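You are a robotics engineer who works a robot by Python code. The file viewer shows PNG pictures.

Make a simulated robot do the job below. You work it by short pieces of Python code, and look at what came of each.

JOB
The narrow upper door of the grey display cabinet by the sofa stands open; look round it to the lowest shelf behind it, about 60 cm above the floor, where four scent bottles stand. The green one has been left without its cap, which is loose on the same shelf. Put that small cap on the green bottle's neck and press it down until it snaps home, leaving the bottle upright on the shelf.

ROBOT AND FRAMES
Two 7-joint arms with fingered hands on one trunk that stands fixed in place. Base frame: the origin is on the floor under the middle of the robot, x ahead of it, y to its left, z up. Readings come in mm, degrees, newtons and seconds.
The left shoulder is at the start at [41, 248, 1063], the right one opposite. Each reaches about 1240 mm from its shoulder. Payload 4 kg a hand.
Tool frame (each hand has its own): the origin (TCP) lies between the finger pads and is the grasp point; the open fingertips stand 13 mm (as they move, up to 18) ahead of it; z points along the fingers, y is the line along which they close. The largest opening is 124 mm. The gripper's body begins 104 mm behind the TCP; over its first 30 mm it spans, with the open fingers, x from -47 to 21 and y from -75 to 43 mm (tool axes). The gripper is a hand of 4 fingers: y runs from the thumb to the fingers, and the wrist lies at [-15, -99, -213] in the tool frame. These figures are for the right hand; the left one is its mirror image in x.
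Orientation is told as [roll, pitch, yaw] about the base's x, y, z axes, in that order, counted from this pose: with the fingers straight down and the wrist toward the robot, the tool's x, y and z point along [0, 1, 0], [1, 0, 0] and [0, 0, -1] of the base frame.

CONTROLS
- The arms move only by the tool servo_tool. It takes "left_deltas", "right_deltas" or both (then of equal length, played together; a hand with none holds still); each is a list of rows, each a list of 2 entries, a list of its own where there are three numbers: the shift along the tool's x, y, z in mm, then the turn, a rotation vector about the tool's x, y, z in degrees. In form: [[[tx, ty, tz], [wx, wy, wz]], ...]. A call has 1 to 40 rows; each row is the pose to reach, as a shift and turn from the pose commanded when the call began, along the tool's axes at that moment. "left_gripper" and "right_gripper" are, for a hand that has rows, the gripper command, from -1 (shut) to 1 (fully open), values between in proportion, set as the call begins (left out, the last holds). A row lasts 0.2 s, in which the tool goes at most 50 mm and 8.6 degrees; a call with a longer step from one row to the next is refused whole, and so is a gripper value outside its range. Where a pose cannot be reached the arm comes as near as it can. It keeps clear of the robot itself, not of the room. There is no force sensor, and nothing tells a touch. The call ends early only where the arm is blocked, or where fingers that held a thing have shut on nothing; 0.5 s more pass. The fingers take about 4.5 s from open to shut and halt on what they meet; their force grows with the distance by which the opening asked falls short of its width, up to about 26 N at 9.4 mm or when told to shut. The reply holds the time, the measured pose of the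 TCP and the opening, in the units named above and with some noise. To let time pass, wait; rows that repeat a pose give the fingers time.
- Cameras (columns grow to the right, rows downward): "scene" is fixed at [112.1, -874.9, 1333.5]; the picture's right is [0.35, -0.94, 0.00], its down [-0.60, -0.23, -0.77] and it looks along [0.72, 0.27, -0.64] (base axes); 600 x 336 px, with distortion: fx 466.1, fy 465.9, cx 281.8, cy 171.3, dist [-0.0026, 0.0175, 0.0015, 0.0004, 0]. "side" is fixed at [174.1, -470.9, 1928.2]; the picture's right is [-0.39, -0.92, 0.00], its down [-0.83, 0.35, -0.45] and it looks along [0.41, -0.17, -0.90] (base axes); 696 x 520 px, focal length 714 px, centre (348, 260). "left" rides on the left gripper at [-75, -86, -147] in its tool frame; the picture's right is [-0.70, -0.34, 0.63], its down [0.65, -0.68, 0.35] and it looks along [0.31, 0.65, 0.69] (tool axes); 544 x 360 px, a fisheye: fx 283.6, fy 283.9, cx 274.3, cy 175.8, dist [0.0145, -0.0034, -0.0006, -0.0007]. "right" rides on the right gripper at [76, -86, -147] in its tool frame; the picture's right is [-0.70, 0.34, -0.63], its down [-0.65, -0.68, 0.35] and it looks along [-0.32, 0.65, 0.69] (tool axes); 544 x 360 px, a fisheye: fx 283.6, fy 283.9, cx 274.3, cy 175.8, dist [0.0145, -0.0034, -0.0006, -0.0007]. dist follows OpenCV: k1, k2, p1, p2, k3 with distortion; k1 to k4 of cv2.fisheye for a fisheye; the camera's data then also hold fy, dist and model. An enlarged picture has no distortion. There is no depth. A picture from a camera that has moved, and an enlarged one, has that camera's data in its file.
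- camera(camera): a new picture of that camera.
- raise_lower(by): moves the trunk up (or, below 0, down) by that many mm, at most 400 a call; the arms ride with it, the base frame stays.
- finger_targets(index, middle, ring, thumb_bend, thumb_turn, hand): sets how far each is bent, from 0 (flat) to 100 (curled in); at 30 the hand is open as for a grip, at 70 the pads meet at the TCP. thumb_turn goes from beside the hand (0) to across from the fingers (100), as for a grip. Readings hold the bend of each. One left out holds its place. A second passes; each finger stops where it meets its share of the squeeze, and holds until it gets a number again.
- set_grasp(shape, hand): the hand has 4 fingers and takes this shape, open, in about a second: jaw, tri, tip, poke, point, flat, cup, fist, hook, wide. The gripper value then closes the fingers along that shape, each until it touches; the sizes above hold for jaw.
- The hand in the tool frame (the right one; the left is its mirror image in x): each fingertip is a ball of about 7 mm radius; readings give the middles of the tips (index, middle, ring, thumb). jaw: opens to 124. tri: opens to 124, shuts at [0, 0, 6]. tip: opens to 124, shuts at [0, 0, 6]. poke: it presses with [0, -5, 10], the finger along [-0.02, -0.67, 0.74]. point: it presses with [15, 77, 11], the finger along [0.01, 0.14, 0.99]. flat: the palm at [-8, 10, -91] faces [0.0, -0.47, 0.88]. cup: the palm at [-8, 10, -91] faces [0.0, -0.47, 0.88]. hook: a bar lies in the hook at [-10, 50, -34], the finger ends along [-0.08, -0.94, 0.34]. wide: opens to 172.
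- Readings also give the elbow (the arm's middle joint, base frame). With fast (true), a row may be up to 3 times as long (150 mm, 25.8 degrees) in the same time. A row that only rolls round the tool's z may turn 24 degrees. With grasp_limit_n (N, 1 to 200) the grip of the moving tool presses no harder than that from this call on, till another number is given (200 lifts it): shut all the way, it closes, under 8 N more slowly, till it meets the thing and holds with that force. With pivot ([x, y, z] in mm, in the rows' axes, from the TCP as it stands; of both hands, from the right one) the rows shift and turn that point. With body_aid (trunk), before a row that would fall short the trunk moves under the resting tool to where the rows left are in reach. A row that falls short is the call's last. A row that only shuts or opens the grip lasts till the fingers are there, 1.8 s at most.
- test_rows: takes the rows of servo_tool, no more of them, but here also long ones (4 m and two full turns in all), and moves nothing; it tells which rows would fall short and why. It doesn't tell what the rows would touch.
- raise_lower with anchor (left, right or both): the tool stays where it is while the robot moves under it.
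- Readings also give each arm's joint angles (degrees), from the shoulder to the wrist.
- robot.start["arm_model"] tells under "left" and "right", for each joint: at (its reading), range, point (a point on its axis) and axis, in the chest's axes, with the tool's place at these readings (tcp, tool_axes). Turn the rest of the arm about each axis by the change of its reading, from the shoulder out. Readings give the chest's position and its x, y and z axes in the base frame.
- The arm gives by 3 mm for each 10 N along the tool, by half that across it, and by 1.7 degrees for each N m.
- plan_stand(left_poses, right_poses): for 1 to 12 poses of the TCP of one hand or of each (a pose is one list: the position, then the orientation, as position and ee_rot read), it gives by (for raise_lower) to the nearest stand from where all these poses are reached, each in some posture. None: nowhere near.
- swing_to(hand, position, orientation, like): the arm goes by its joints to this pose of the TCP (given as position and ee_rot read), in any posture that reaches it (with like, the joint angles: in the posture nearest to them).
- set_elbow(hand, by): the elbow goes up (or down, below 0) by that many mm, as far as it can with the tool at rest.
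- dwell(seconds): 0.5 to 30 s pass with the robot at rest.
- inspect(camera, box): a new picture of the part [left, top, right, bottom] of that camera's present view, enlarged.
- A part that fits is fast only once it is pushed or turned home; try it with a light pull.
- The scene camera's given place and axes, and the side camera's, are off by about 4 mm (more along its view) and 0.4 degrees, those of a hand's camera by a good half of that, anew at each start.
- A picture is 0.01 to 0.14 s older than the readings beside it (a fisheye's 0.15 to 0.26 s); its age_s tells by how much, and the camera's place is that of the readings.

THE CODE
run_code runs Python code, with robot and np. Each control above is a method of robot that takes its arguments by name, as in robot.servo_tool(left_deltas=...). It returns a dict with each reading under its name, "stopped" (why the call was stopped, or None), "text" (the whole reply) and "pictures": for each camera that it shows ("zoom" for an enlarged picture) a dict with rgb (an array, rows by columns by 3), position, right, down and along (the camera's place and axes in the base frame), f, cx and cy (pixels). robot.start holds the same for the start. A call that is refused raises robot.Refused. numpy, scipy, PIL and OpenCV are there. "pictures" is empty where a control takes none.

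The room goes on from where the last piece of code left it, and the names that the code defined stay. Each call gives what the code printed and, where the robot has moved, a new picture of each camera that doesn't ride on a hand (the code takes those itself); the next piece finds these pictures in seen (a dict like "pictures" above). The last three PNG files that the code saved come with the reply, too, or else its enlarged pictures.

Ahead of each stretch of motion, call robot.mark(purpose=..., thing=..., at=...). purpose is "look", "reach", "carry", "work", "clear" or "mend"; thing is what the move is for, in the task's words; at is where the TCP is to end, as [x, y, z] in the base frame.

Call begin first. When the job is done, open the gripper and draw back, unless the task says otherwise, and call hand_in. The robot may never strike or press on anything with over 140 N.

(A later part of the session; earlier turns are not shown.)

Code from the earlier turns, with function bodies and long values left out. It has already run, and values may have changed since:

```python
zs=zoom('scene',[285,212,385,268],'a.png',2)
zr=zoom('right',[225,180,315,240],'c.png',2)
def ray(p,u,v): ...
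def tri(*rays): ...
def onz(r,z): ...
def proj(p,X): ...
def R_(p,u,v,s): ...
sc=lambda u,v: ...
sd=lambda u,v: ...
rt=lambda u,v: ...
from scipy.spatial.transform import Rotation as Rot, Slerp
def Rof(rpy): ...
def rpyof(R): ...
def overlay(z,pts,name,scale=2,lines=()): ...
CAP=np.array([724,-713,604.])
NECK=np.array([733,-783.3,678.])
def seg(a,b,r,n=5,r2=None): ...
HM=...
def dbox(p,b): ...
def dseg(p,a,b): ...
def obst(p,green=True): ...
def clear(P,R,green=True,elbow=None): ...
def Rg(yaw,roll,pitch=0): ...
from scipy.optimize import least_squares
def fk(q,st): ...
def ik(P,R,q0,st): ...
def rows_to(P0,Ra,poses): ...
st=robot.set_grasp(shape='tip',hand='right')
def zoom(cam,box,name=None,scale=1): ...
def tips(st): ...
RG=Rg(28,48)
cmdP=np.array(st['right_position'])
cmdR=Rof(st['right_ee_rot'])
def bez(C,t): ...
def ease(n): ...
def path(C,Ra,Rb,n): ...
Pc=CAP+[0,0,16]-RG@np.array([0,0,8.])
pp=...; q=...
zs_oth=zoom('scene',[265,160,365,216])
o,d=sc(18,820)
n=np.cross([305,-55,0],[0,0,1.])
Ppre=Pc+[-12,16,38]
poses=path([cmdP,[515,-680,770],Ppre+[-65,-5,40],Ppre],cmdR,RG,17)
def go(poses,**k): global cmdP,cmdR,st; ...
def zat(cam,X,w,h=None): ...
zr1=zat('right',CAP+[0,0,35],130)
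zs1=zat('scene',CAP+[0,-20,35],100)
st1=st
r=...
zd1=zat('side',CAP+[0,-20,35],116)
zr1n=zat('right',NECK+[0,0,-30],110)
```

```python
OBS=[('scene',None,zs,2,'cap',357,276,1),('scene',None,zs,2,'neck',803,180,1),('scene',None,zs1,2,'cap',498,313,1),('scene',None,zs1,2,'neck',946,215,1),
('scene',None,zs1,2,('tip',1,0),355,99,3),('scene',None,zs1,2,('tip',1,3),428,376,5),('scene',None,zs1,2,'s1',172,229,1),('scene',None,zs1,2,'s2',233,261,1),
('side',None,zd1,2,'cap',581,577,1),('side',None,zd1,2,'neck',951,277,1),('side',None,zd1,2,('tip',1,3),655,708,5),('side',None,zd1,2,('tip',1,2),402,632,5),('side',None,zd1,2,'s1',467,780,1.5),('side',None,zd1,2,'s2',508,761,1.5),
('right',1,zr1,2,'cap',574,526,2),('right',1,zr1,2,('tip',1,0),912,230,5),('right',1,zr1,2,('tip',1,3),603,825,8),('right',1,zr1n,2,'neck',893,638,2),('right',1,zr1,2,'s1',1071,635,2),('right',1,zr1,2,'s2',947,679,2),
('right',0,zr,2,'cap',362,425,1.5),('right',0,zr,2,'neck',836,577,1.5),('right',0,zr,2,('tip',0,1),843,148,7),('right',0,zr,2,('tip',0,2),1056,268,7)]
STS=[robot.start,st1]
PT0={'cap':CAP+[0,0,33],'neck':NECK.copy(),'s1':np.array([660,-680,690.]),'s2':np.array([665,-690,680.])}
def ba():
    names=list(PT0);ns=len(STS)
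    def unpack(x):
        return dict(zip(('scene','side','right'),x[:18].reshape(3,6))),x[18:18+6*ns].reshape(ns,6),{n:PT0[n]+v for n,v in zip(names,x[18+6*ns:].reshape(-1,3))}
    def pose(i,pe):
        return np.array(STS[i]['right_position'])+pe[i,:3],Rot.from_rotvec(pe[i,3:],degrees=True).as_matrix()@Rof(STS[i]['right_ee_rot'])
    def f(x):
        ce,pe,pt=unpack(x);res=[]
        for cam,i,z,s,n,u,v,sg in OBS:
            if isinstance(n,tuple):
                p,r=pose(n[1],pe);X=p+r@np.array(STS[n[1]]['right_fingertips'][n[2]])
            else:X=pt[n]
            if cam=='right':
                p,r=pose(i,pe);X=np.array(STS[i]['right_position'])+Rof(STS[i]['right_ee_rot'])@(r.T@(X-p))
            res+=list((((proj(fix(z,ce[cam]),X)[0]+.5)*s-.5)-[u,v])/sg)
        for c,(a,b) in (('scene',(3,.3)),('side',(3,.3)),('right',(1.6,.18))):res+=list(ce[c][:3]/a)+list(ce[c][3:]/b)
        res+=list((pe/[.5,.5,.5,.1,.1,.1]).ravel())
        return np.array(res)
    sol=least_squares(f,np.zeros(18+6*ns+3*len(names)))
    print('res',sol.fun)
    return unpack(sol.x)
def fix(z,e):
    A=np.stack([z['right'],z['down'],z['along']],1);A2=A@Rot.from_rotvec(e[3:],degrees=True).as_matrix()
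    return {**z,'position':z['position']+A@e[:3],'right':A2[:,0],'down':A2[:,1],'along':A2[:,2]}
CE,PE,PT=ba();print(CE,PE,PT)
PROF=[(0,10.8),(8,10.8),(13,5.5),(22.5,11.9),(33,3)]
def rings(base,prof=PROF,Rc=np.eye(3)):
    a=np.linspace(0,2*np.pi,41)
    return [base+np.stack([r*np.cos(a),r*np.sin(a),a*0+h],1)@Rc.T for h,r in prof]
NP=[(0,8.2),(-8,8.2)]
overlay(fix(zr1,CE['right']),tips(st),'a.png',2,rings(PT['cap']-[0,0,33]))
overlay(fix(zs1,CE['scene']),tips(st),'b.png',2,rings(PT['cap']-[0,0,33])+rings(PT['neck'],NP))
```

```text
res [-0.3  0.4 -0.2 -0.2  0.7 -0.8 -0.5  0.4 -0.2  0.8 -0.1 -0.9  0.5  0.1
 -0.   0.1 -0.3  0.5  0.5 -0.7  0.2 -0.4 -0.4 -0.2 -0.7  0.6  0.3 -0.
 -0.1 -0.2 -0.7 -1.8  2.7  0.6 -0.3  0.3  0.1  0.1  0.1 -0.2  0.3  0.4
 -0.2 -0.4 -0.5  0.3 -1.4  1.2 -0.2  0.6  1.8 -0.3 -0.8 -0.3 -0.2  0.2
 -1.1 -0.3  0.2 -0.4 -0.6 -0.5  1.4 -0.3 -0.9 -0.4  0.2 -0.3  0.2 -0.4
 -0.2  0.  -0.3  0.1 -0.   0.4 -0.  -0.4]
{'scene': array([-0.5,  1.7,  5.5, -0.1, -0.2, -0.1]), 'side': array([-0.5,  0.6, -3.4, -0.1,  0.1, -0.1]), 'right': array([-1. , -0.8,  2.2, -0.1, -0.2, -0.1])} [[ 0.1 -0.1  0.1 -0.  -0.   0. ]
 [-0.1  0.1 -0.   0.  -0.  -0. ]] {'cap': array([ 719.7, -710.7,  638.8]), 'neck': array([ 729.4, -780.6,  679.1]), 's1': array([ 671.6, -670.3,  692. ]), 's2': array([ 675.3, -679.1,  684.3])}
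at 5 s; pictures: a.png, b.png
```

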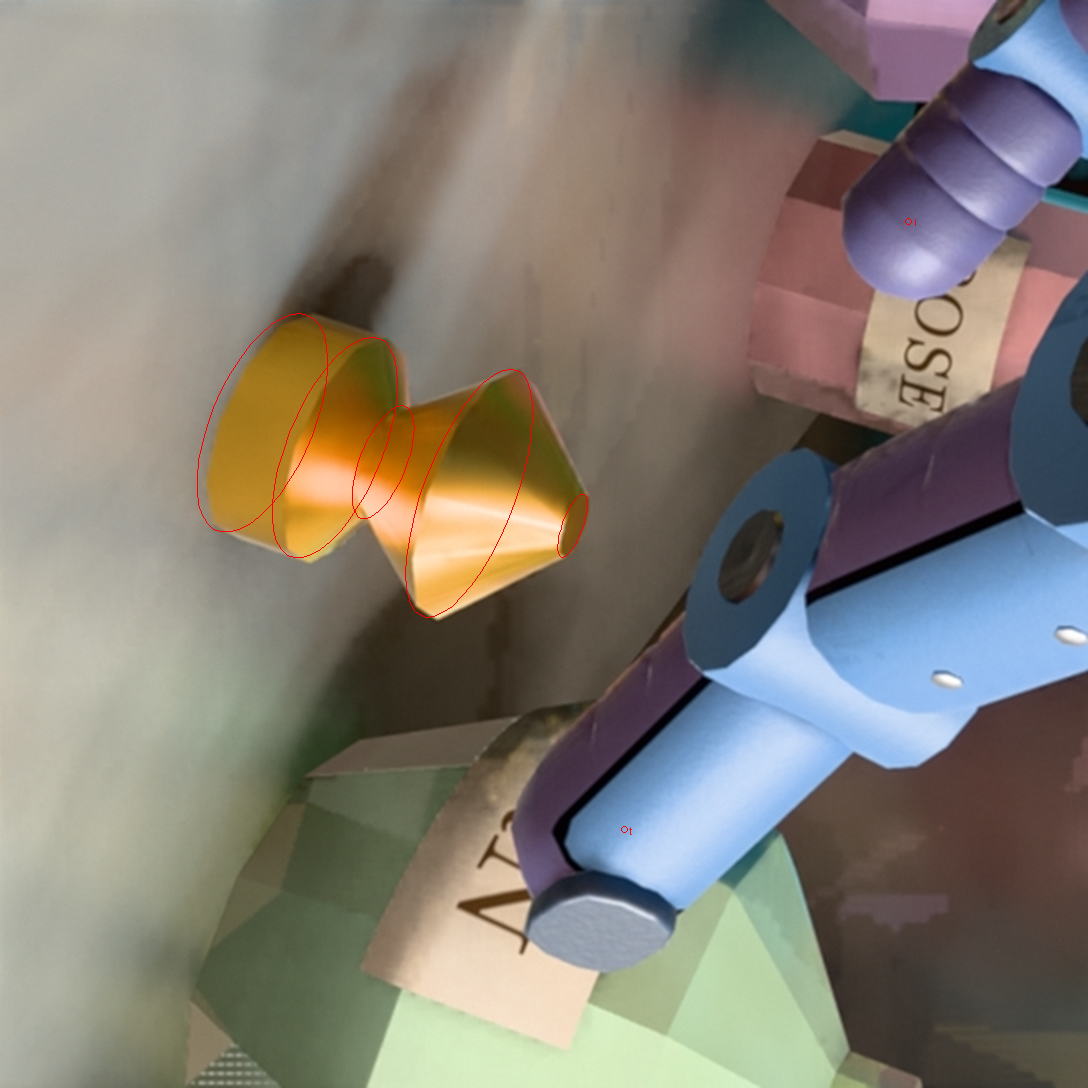

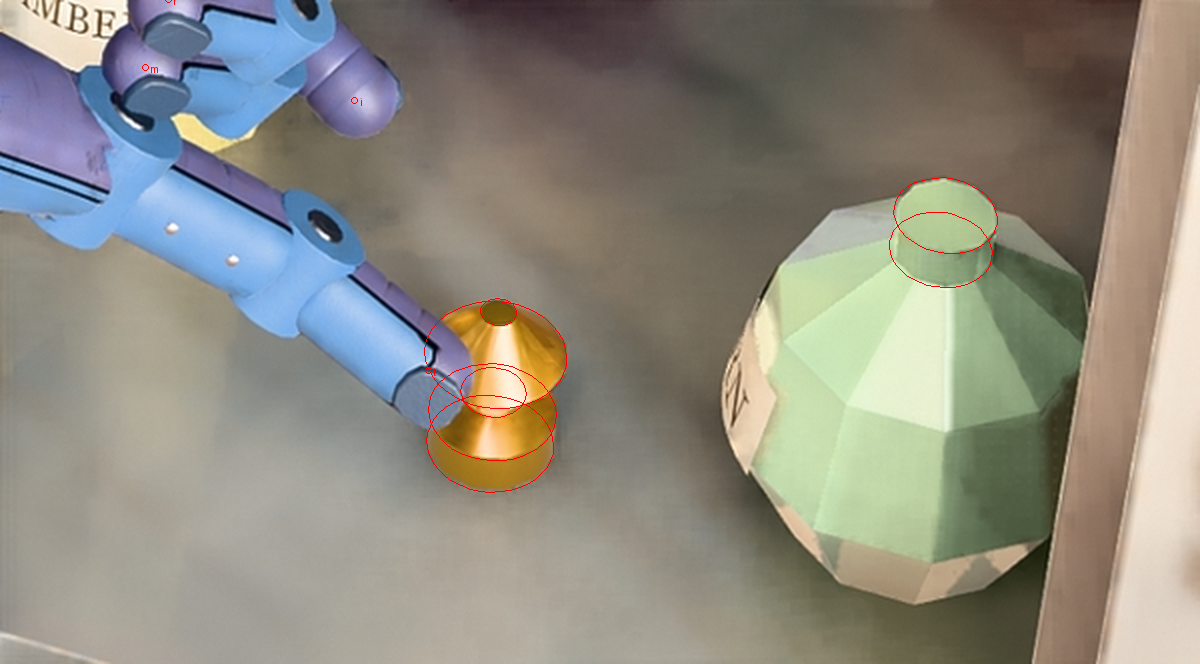

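```python
PROF=[(0,11),(8,11),(12,5.5),(22,12),(32,3)]
CAPB=PT['cap']-[0,0,32];NK=PT['neck']
T=tips(st);mid=(T['i']+T['t'])/2
d=CAPB+[0,0,14]-mid;print(d)
go(path([cmdP,cmdP+d*[.7,.7,.45],cmdP+d],cmdR,cmdR,7))
def look(X,lines,w=(130,100,116),pts=None):
    out=[]
    for cam,ww,n in zip(('right','scene','side'),w,'abc'):
        z=zat(cam,X,ww);overlay(fix(z,CE[cam]),tips(st) if pts is None else pts,n+'.png',2,lines);out.append(z)
    return out
T=tips(st);print(T,(T['i']+T['t'])/2-CAPB)
Z2=look(CAPB+[0,0,16],rings(CAPB));st2=st
```

```text
[  9.1 -16.6 -40.2]
stopped None cmd [ 718.3 -708.4  623.2] [-48.   0.  28.]
clock 7.0
right_position [719.9, -707.8, 626.1]
right_ee_rot [-48.1, -0.2, 28.0]
right_grip_width 45.0
right_bend [56.0, 93.0, 95.0, 55.0, 100.0]
right_fingertips [[0.6, 29.3, 5.2], [-8.6, -5.5, -57.0], [-24.5, -9.7, -67.3], [-0.3, -30.4, 7.4]]
right_joint angles [33.1, 77.4, -46.4, 101.0, 13.1, -36.4, 15.8]
right_elbow [124.0, -750.1, 948.5]
chest position [7.0, -4.0, 1067.9]
left_position [837.7, -86.6, 922.7]
{'i': array([ 747.4, -697.1,  622.3]), 'm': array([ 697.7, -678.1,  670.5]), 'r': array([ 695.3, -682.7,  689.2]), 't': array([ 695.8, -727.1,  621.3])} [ 1.9 -1.4 15. ]
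at 7 s; pictures: scene, side, a.png, b.png, c.png
```

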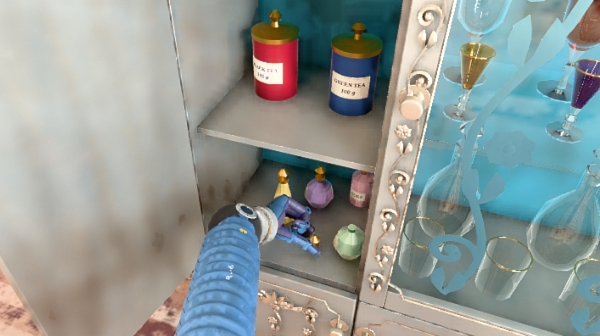

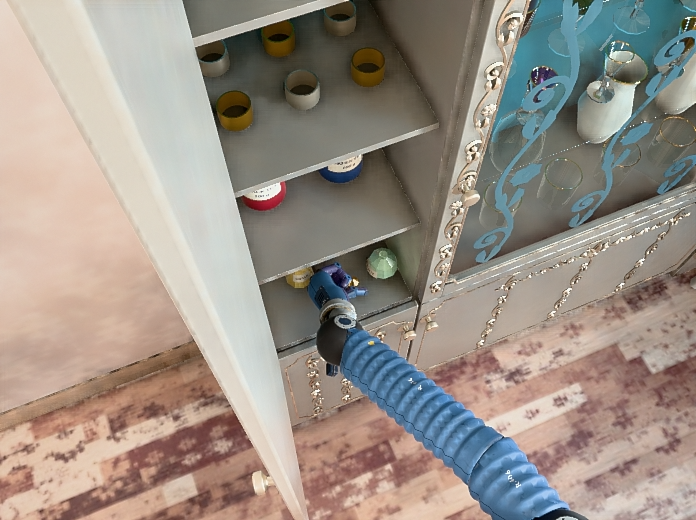

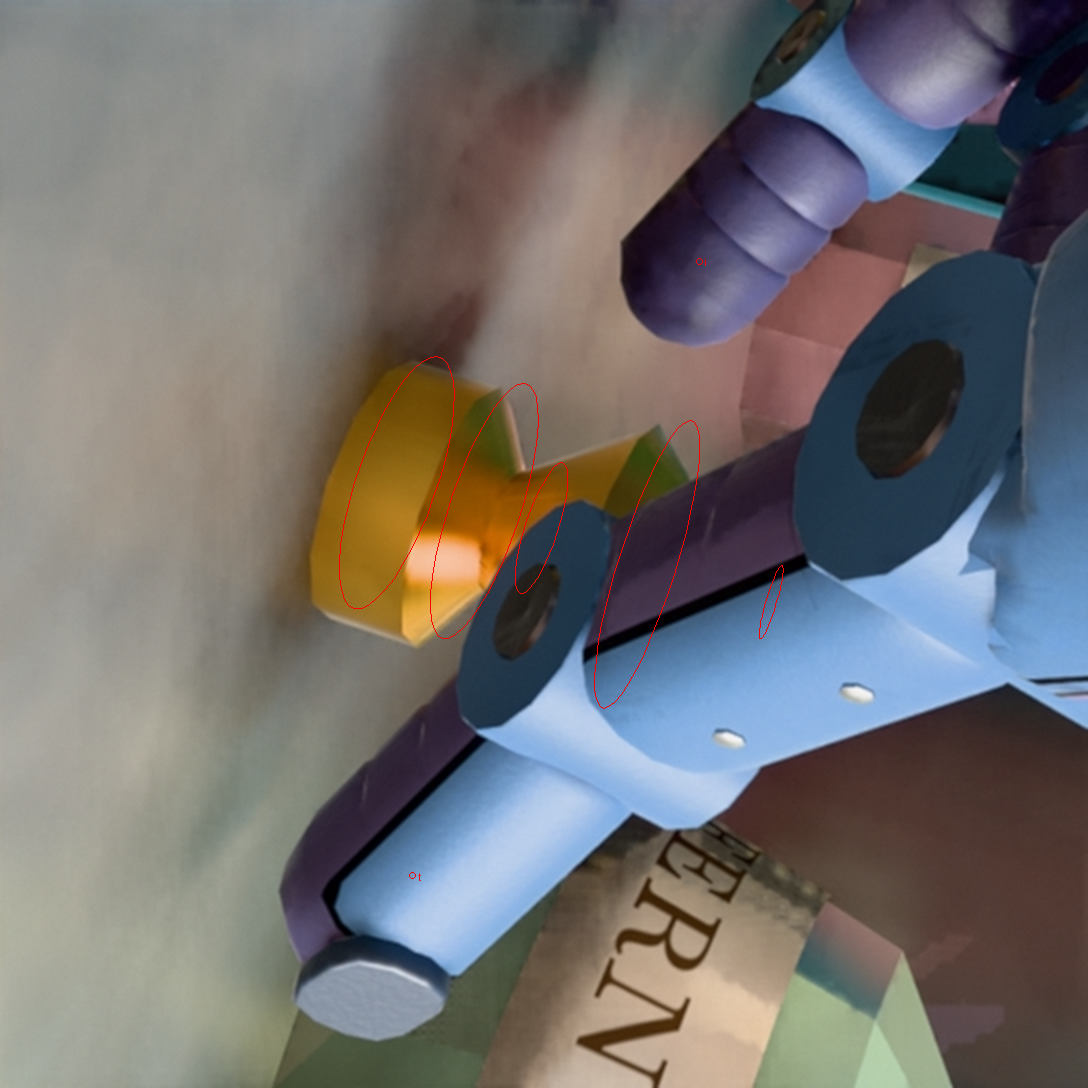

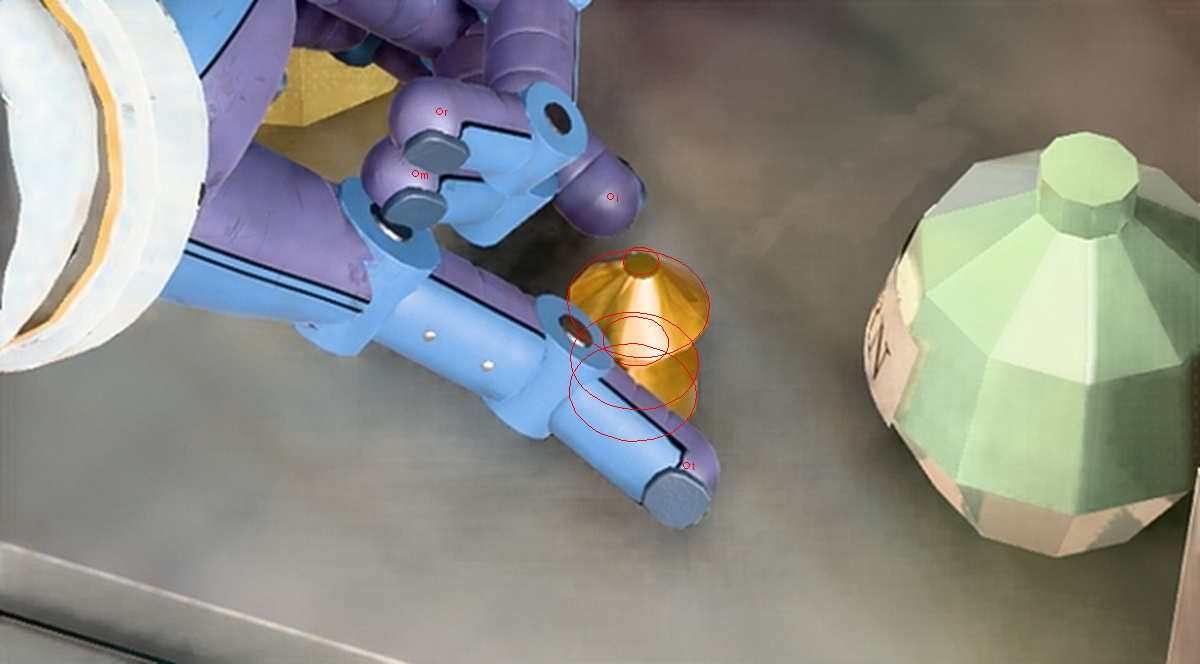

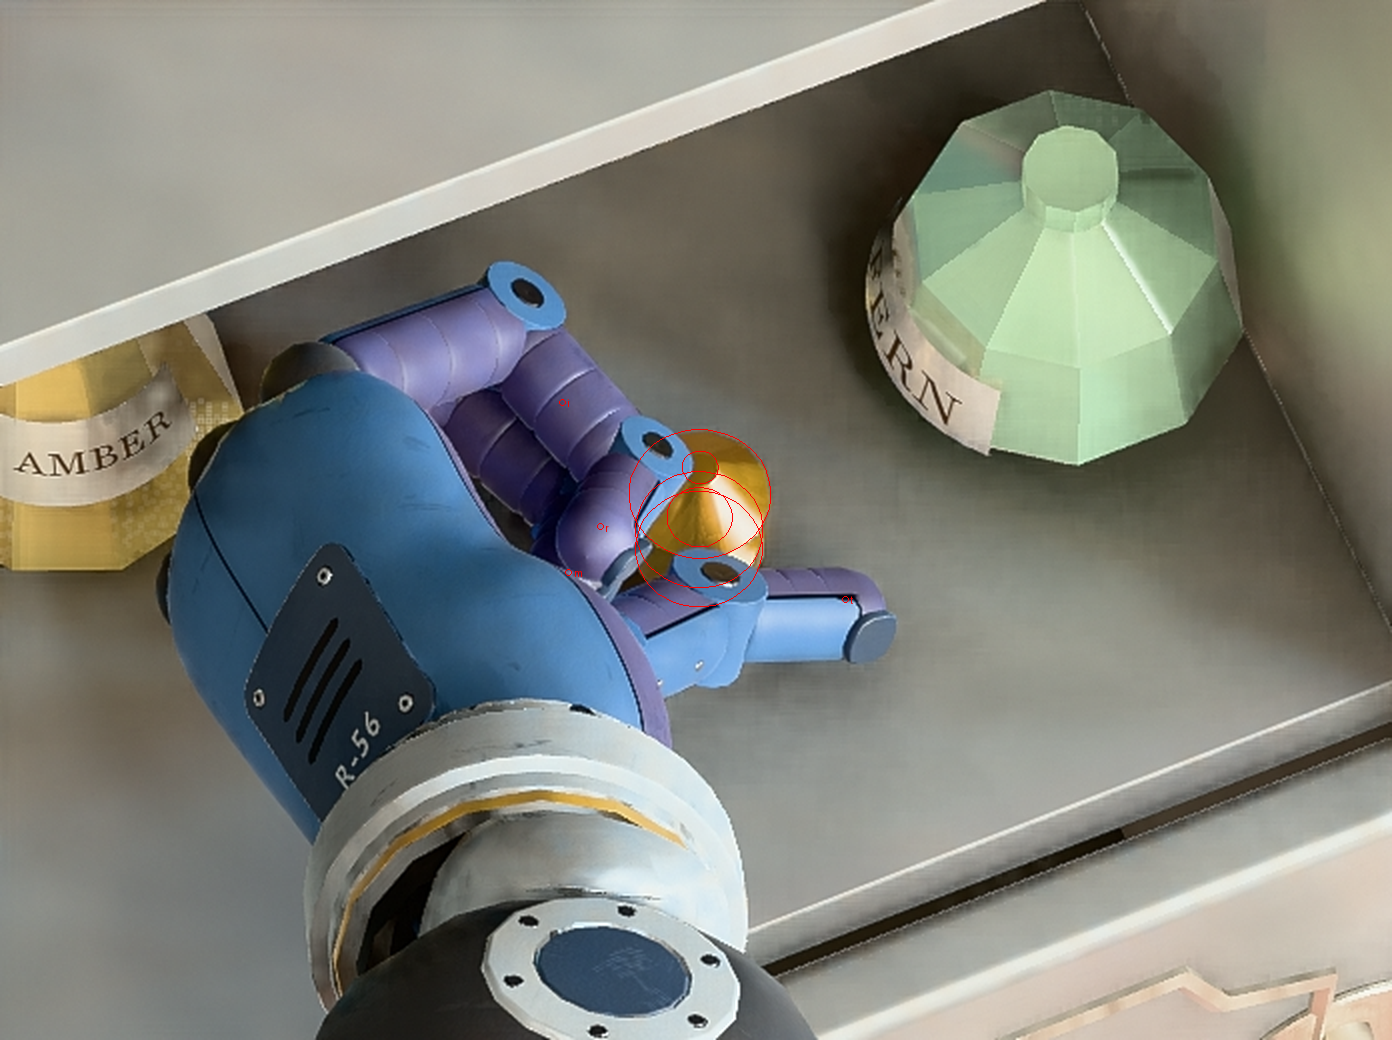

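```python
def F(z,cam): return fix(z,CE[cam])
a=tri(R_(F(Z2[1],'scene'),429,335,2),R_(F(Z2[2],'side'),659,683,2));b=tri(R_(F(Z2[1],'scene'),487,365,2),R_(F(Z2[2],'side'),698,665,2))
print(a,b,a[0]-PT['s1'],b[0]-PT['s2'],np.array(st['right_position'])-st1['right_position'],d)
dd=((a[0]-PT['s1'])+(b[0]-PT['s2']))/2
print('mid rel cap',mid+dd-CAPB)
# hand camera: centre of skirt top ring and bottom ring
for (u,v,h) in ((459,517,8),(371,489,0)):
    o,dr=R_(F(Z2[0],'right'),u,v,2);X=CAPB+[0,0,h];print('hand shift implied',X-(o+dr*((X-o)@dr)))
```

```text
(array([ 680.8, -686.9,  653.2]), [0.1, 0.1]) (array([ 684.6, -695.5,  645.2]), [0.0, 0.0]) [  9.2 -16.5 -38.7] [  9.4 -16.4 -39. ] [ 11.  -18.  -39.2] [  9.1 -16.6 -40.2]
mid rel cap [ 0.2  0.2 15.3]
hand shift implied [1.2 0.7 1.9]
hand shift implied [1.3 0.7 1.9]
at 7 s; pictures: none, as the robot has not moved
```

```python
p1=cmdP+[0,0,-1.2]
go([(p1,cmdR)]*6,right_gripper=-1,grasp_limit_n=20)
T=tips(st);print(T,(T['i']+T['t'])/2-CAPB)
Z3=look(CAPB+[0,0,16],rings(CAPB));st3=st
print(st['text'])
```

```text
stopped None cmd [ 718.3 -708.4  622. ] [-48.   0.  28.]
clock 8.7
right_position [718.7, -707.5, 624.6]
right_ee_rot [-48.0, -0.3, 28.1]
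right_grip_width 12.0
right_bend [68.0, 93.0, 95.0, 62.0, 100.0]
right_fingertips [[-1.4, 8.9, 5.6], [-8.6, -5.5, -57.0], [-24.5, -9.7, -67.3], [1.0, -20.5, 7.0]]
right_joint angles [33.0, 77.4, -46.4, 100.9, 12.9, -36.3, 15.9]
right_elbow [124.0, -750.1, 948.5]
chest position [7.0, -3.9, 1068.0]
left_position [837.7, -86.6, 922.7]
{'i': array([ 729. , -707.8,  621.9]), 'm': array([ 696.4, -677.9,  669.1]), 'r': array([ 694. , -682.6,  687.8]), 't': array([ 702.8, -721.1,  619.1])} [-3.8 -3.7 13.7]
clock: 8.7
left_position: [837.7, -86.6, 922.7]
left_ee_rot: [0.2, 0.1, 0.0]
left_grip_width: 123.5
left_shape: jaw
left_bend: [30.0, 30.0, 30.0, 30.0, 98.0]
left_fingertips: [[-8.5, 69.8, 4.8], [8.9, 68.8, 5.0], [25.8, 70.1, 0.2], [0.3, -69.0, 1.1]]
left_joint angles: [82.4, 11.8, -58.6, 89.2, 37.1, -99.0, 57.5]
left_elbow: [541.3, 322.1, 940.6]
right_position: [718.7, -707.5, 624.6]
right_ee_rot: [-48.0, -0.3, 28.1]
right_grip_width: 12.0
right_shape: tip
right_bend: [68.0, 93.0, 95.0, 62.0, 100.0]
right_fingertips: [[-1.4, 8.9, 5.6], [-8.6, -5.5, -57.0], [-24.5, -9.7, -67.3], [1.0, -20.5, 7.0]]
right_joint angles: [33.0, 77.4, -46.4, 100.9, 12.9, -36.3, 15.9]
right_elbow: [124.0, -750.1, 948.5]
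right joints allow a turn about the tool's z of: [360.0, -210.0]
trunk travel left (down, up): [-227.0, 251.0]
chest position: [7.0, -3.9, 1068.0]
chest axes: [[0.9877, 0.0006, -0.1561], [0.0, 1.0, 0.0041], [0.1561, -0.0041, 0.9877]]
at 9 s; pictures: scene, side, a.png, b.png, c.png
```

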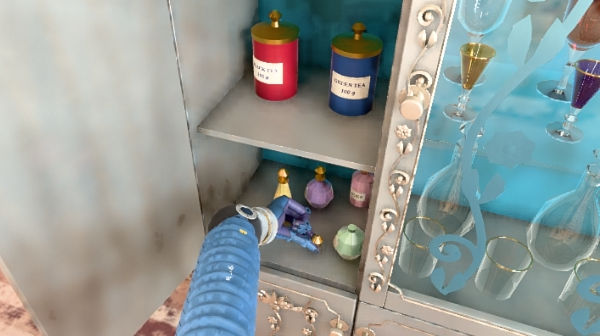

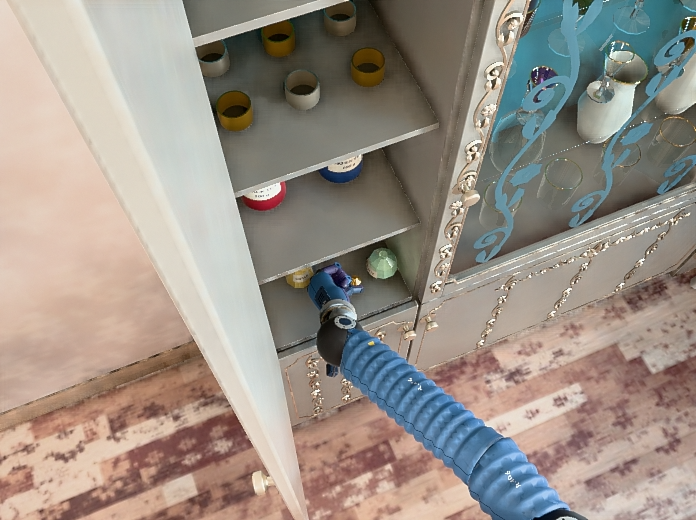

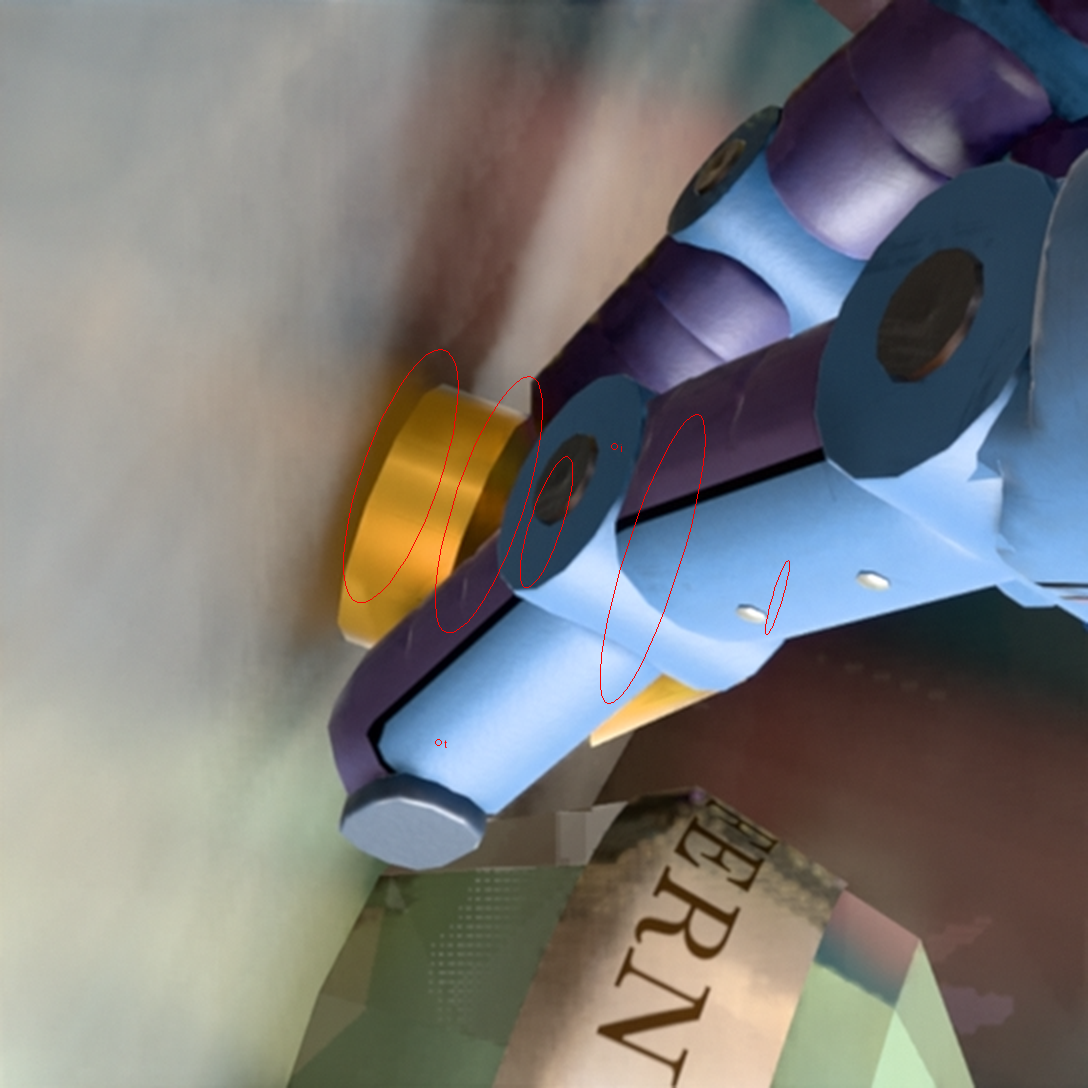

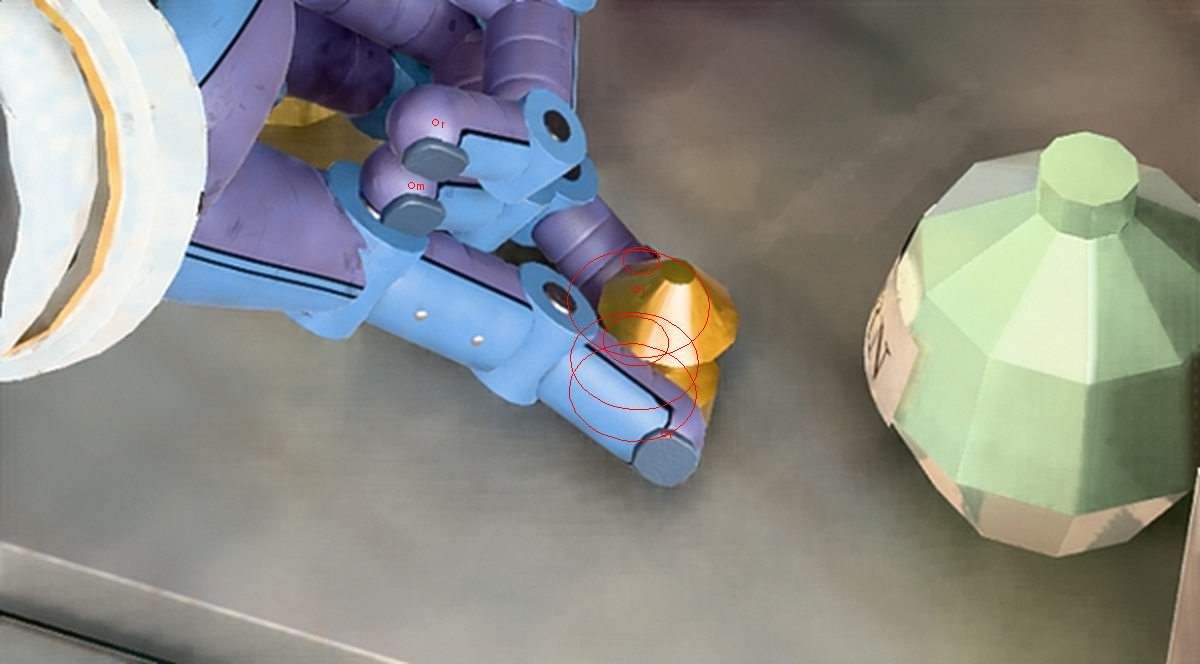

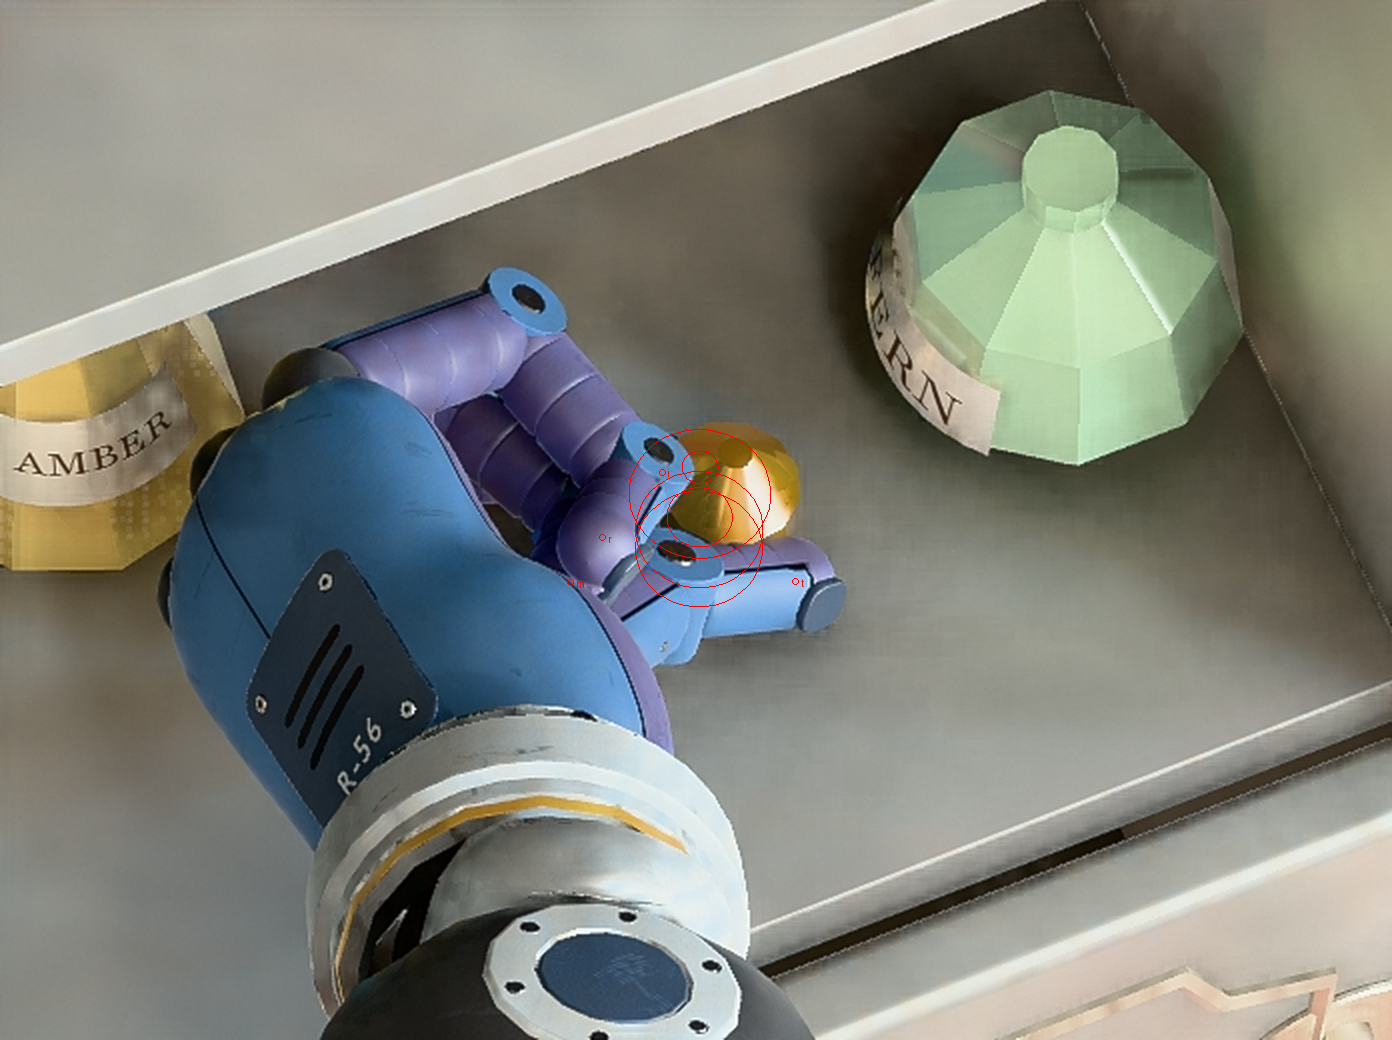

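```python
def axisR(t): return Rot.from_rotvec([t[0],t[1],0],degrees=True).as_matrix()
def fitcap(cent,edge,x0):
    # cent: (z,u,v,h,sig) ring centres ; edge: (z,u,v,h,r,sig) points on ring outlines
    a=np.linspace(0,2*np.pi,721)
    def f(x):
        Rc=axisR(x[3:]);res=[]
        for z,u,v,h,sg in cent:
            res+=list(((proj(z,x[:3]+Rc[:,2]*h)[0]+.5)*2-.5-[u,v])/sg)
        for z,u,v,h,r,sg in edge:
            uv=(proj(z,x[:3]+np.stack([r*np.cos(a),r*np.sin(a),a*0+h],1)@Rc.T)+.5)*2-.5
            k=min(np.argmin(np.linalg.norm(uv-[u,v],axis=1)),719);t=uv[k+1]-uv[k];w=np.array([u,v])-uv[k]
            res.append((t[0]*w[1]-t[1]*w[0])/np.linalg.norm(t)/sg)
        return np.r_[res,x[3:]/30]
    s=least_squares(f,np.r_[x0,0,0],diff_step=None)
    print('res',s.fun,'sd',np.sqrt(np.diag(np.linalg.inv(s.jac.T@s.jac))))
    return s.x[:3],axisR(s.x[3:]),s.x[3:]
def FZ(Z): return [F(z,c) for z,c in zip(Z,('right','scene','side'))]
h,s_,d_=FZ(Z3)
print(tri(R_(s_,679,272,2),R_(d_,734,452,2)))
B,Rc,tl=fitcap([(s_,679,272,32,1),(d_,734,452,32,1),(h,393,511,0,10)],[(s_,739,320,22,11.9,2),(s_,599,305,22,11.9,2),(s_,700,365,22,11.8,2),(s_,718,380,8,10.9,2),(s_,712,412,0,10.9,2),(d_,802,485,22,11.9,2),(d_,735,422,22,11.8,2),(d_,750,543,22,11.8,2)],CAPB)
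print(B,Rc[:,2]*100,tl)
for z,n in zip((h,s_,d_),'abc'):overlay(z,{},n+'.png',2,rings(B,PROF,Rc))
```

```text
(array([ 720.4, -717.1,  639. ]), [0.0, 0.0])
res [ 0.2  0.1  0.2  0.5  0.2  0.5 -0.2  0.   0.5 -0.7  0.3  1.   0.5  0.6
  0.2  0.1] sd [0.6 0.3 0.4 0.6 1.2]
[ 718.4 -713.9  607.1] [  6.6 -10.3  99.2] [5.9 3.8]
at 9 s; pictures: a.png, b.png, c.png
```

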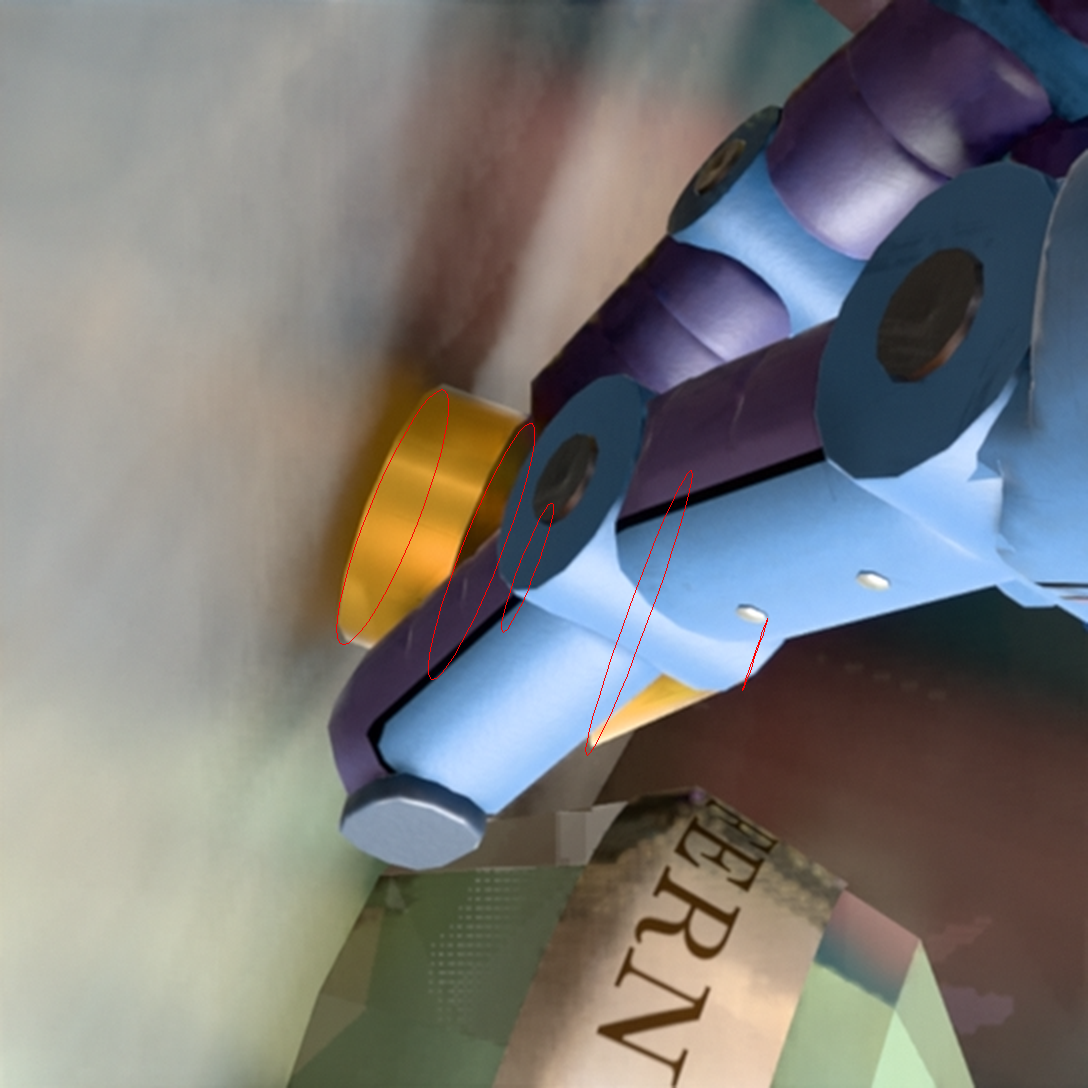

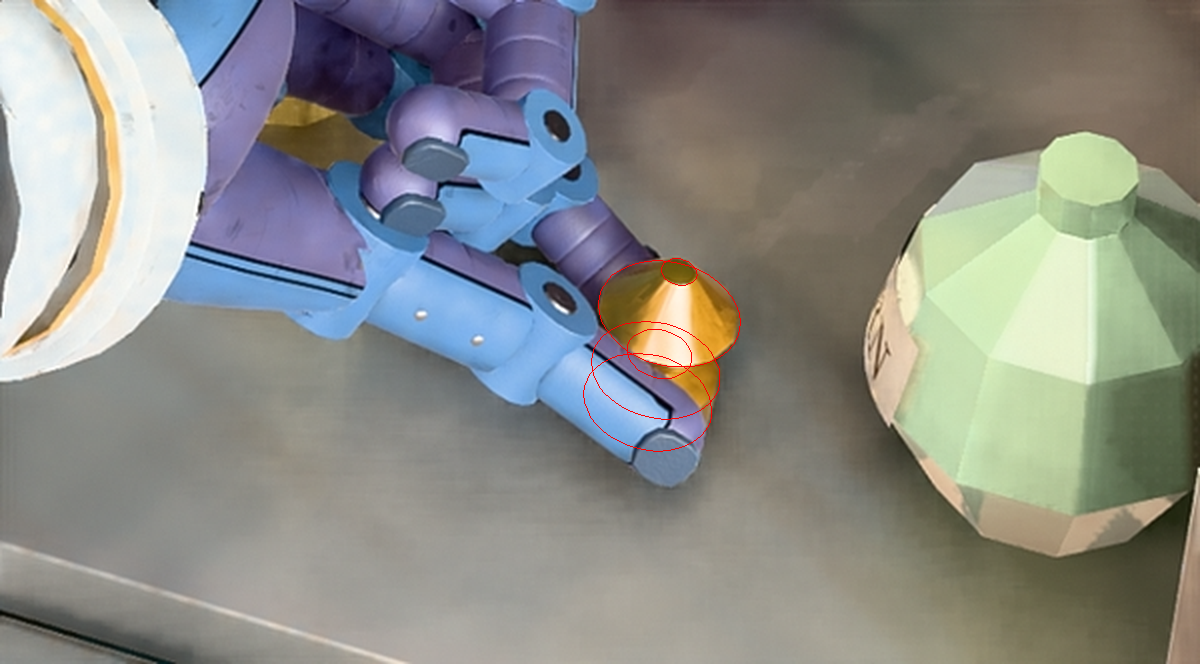

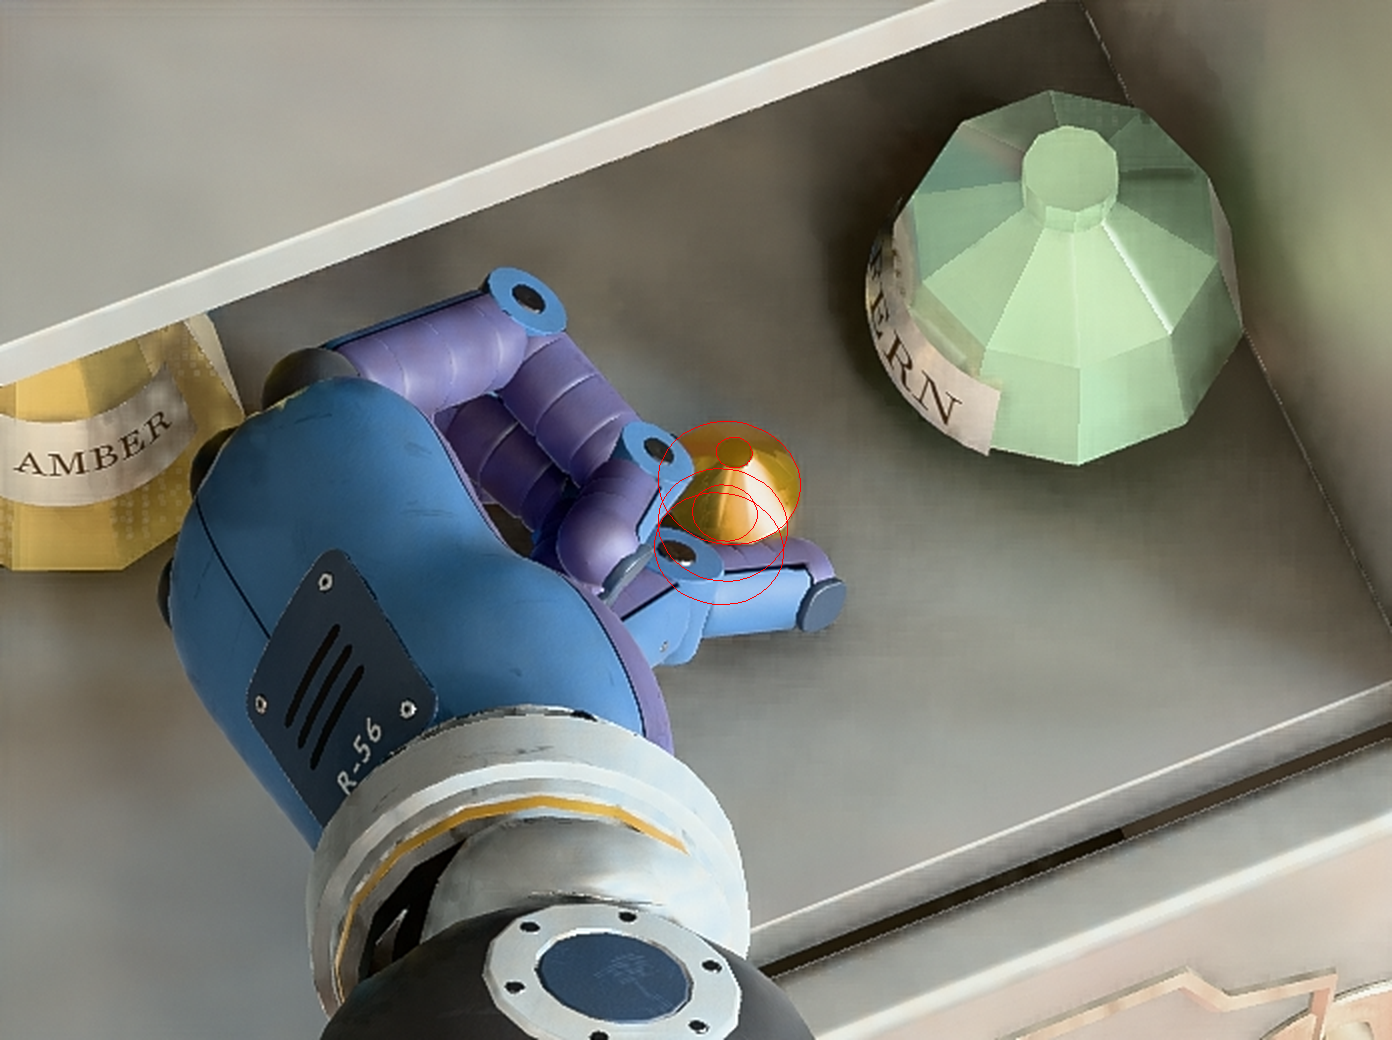

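```python
robot.mark(purpose='carry',thing='small cap',at=[729,-773,697])
go(path([cmdP,cmdP+[0,0,18]],cmdR,cmdR,4))
Z4=look(B+[0,0,34],rings(B+[0,0,18],PROF,Rc));st4=st
```

```text
stopped None cmd [ 718.3 -708.4  640. ] [-48.   0.  28.]
clock 10.1
right_position [718.1, -707.7, 641.0]
right_ee_rot [-47.9, -0.3, 28.0]
right_grip_width 9.9
right_bend [70.0, 96.0, 100.0, 65.0, 100.0]
right_fingertips [[1.4, 8.3, 4.7], [-9.1, -4.3, -64.0], [-24.1, -5.7, -79.1], [0.6, -16.1, 7.1]]
right_joint angles [33.8, 78.4, -46.2, 101.9, 14.9, -36.8, 14.8]
right_elbow [117.5, -750.9, 956.8]
chest position [7.0, -4.0, 1067.9]
left_position [837.7, -86.6, 922.6]
at 10 s; pictures: scene, side, a.png, b.png, c.png
```

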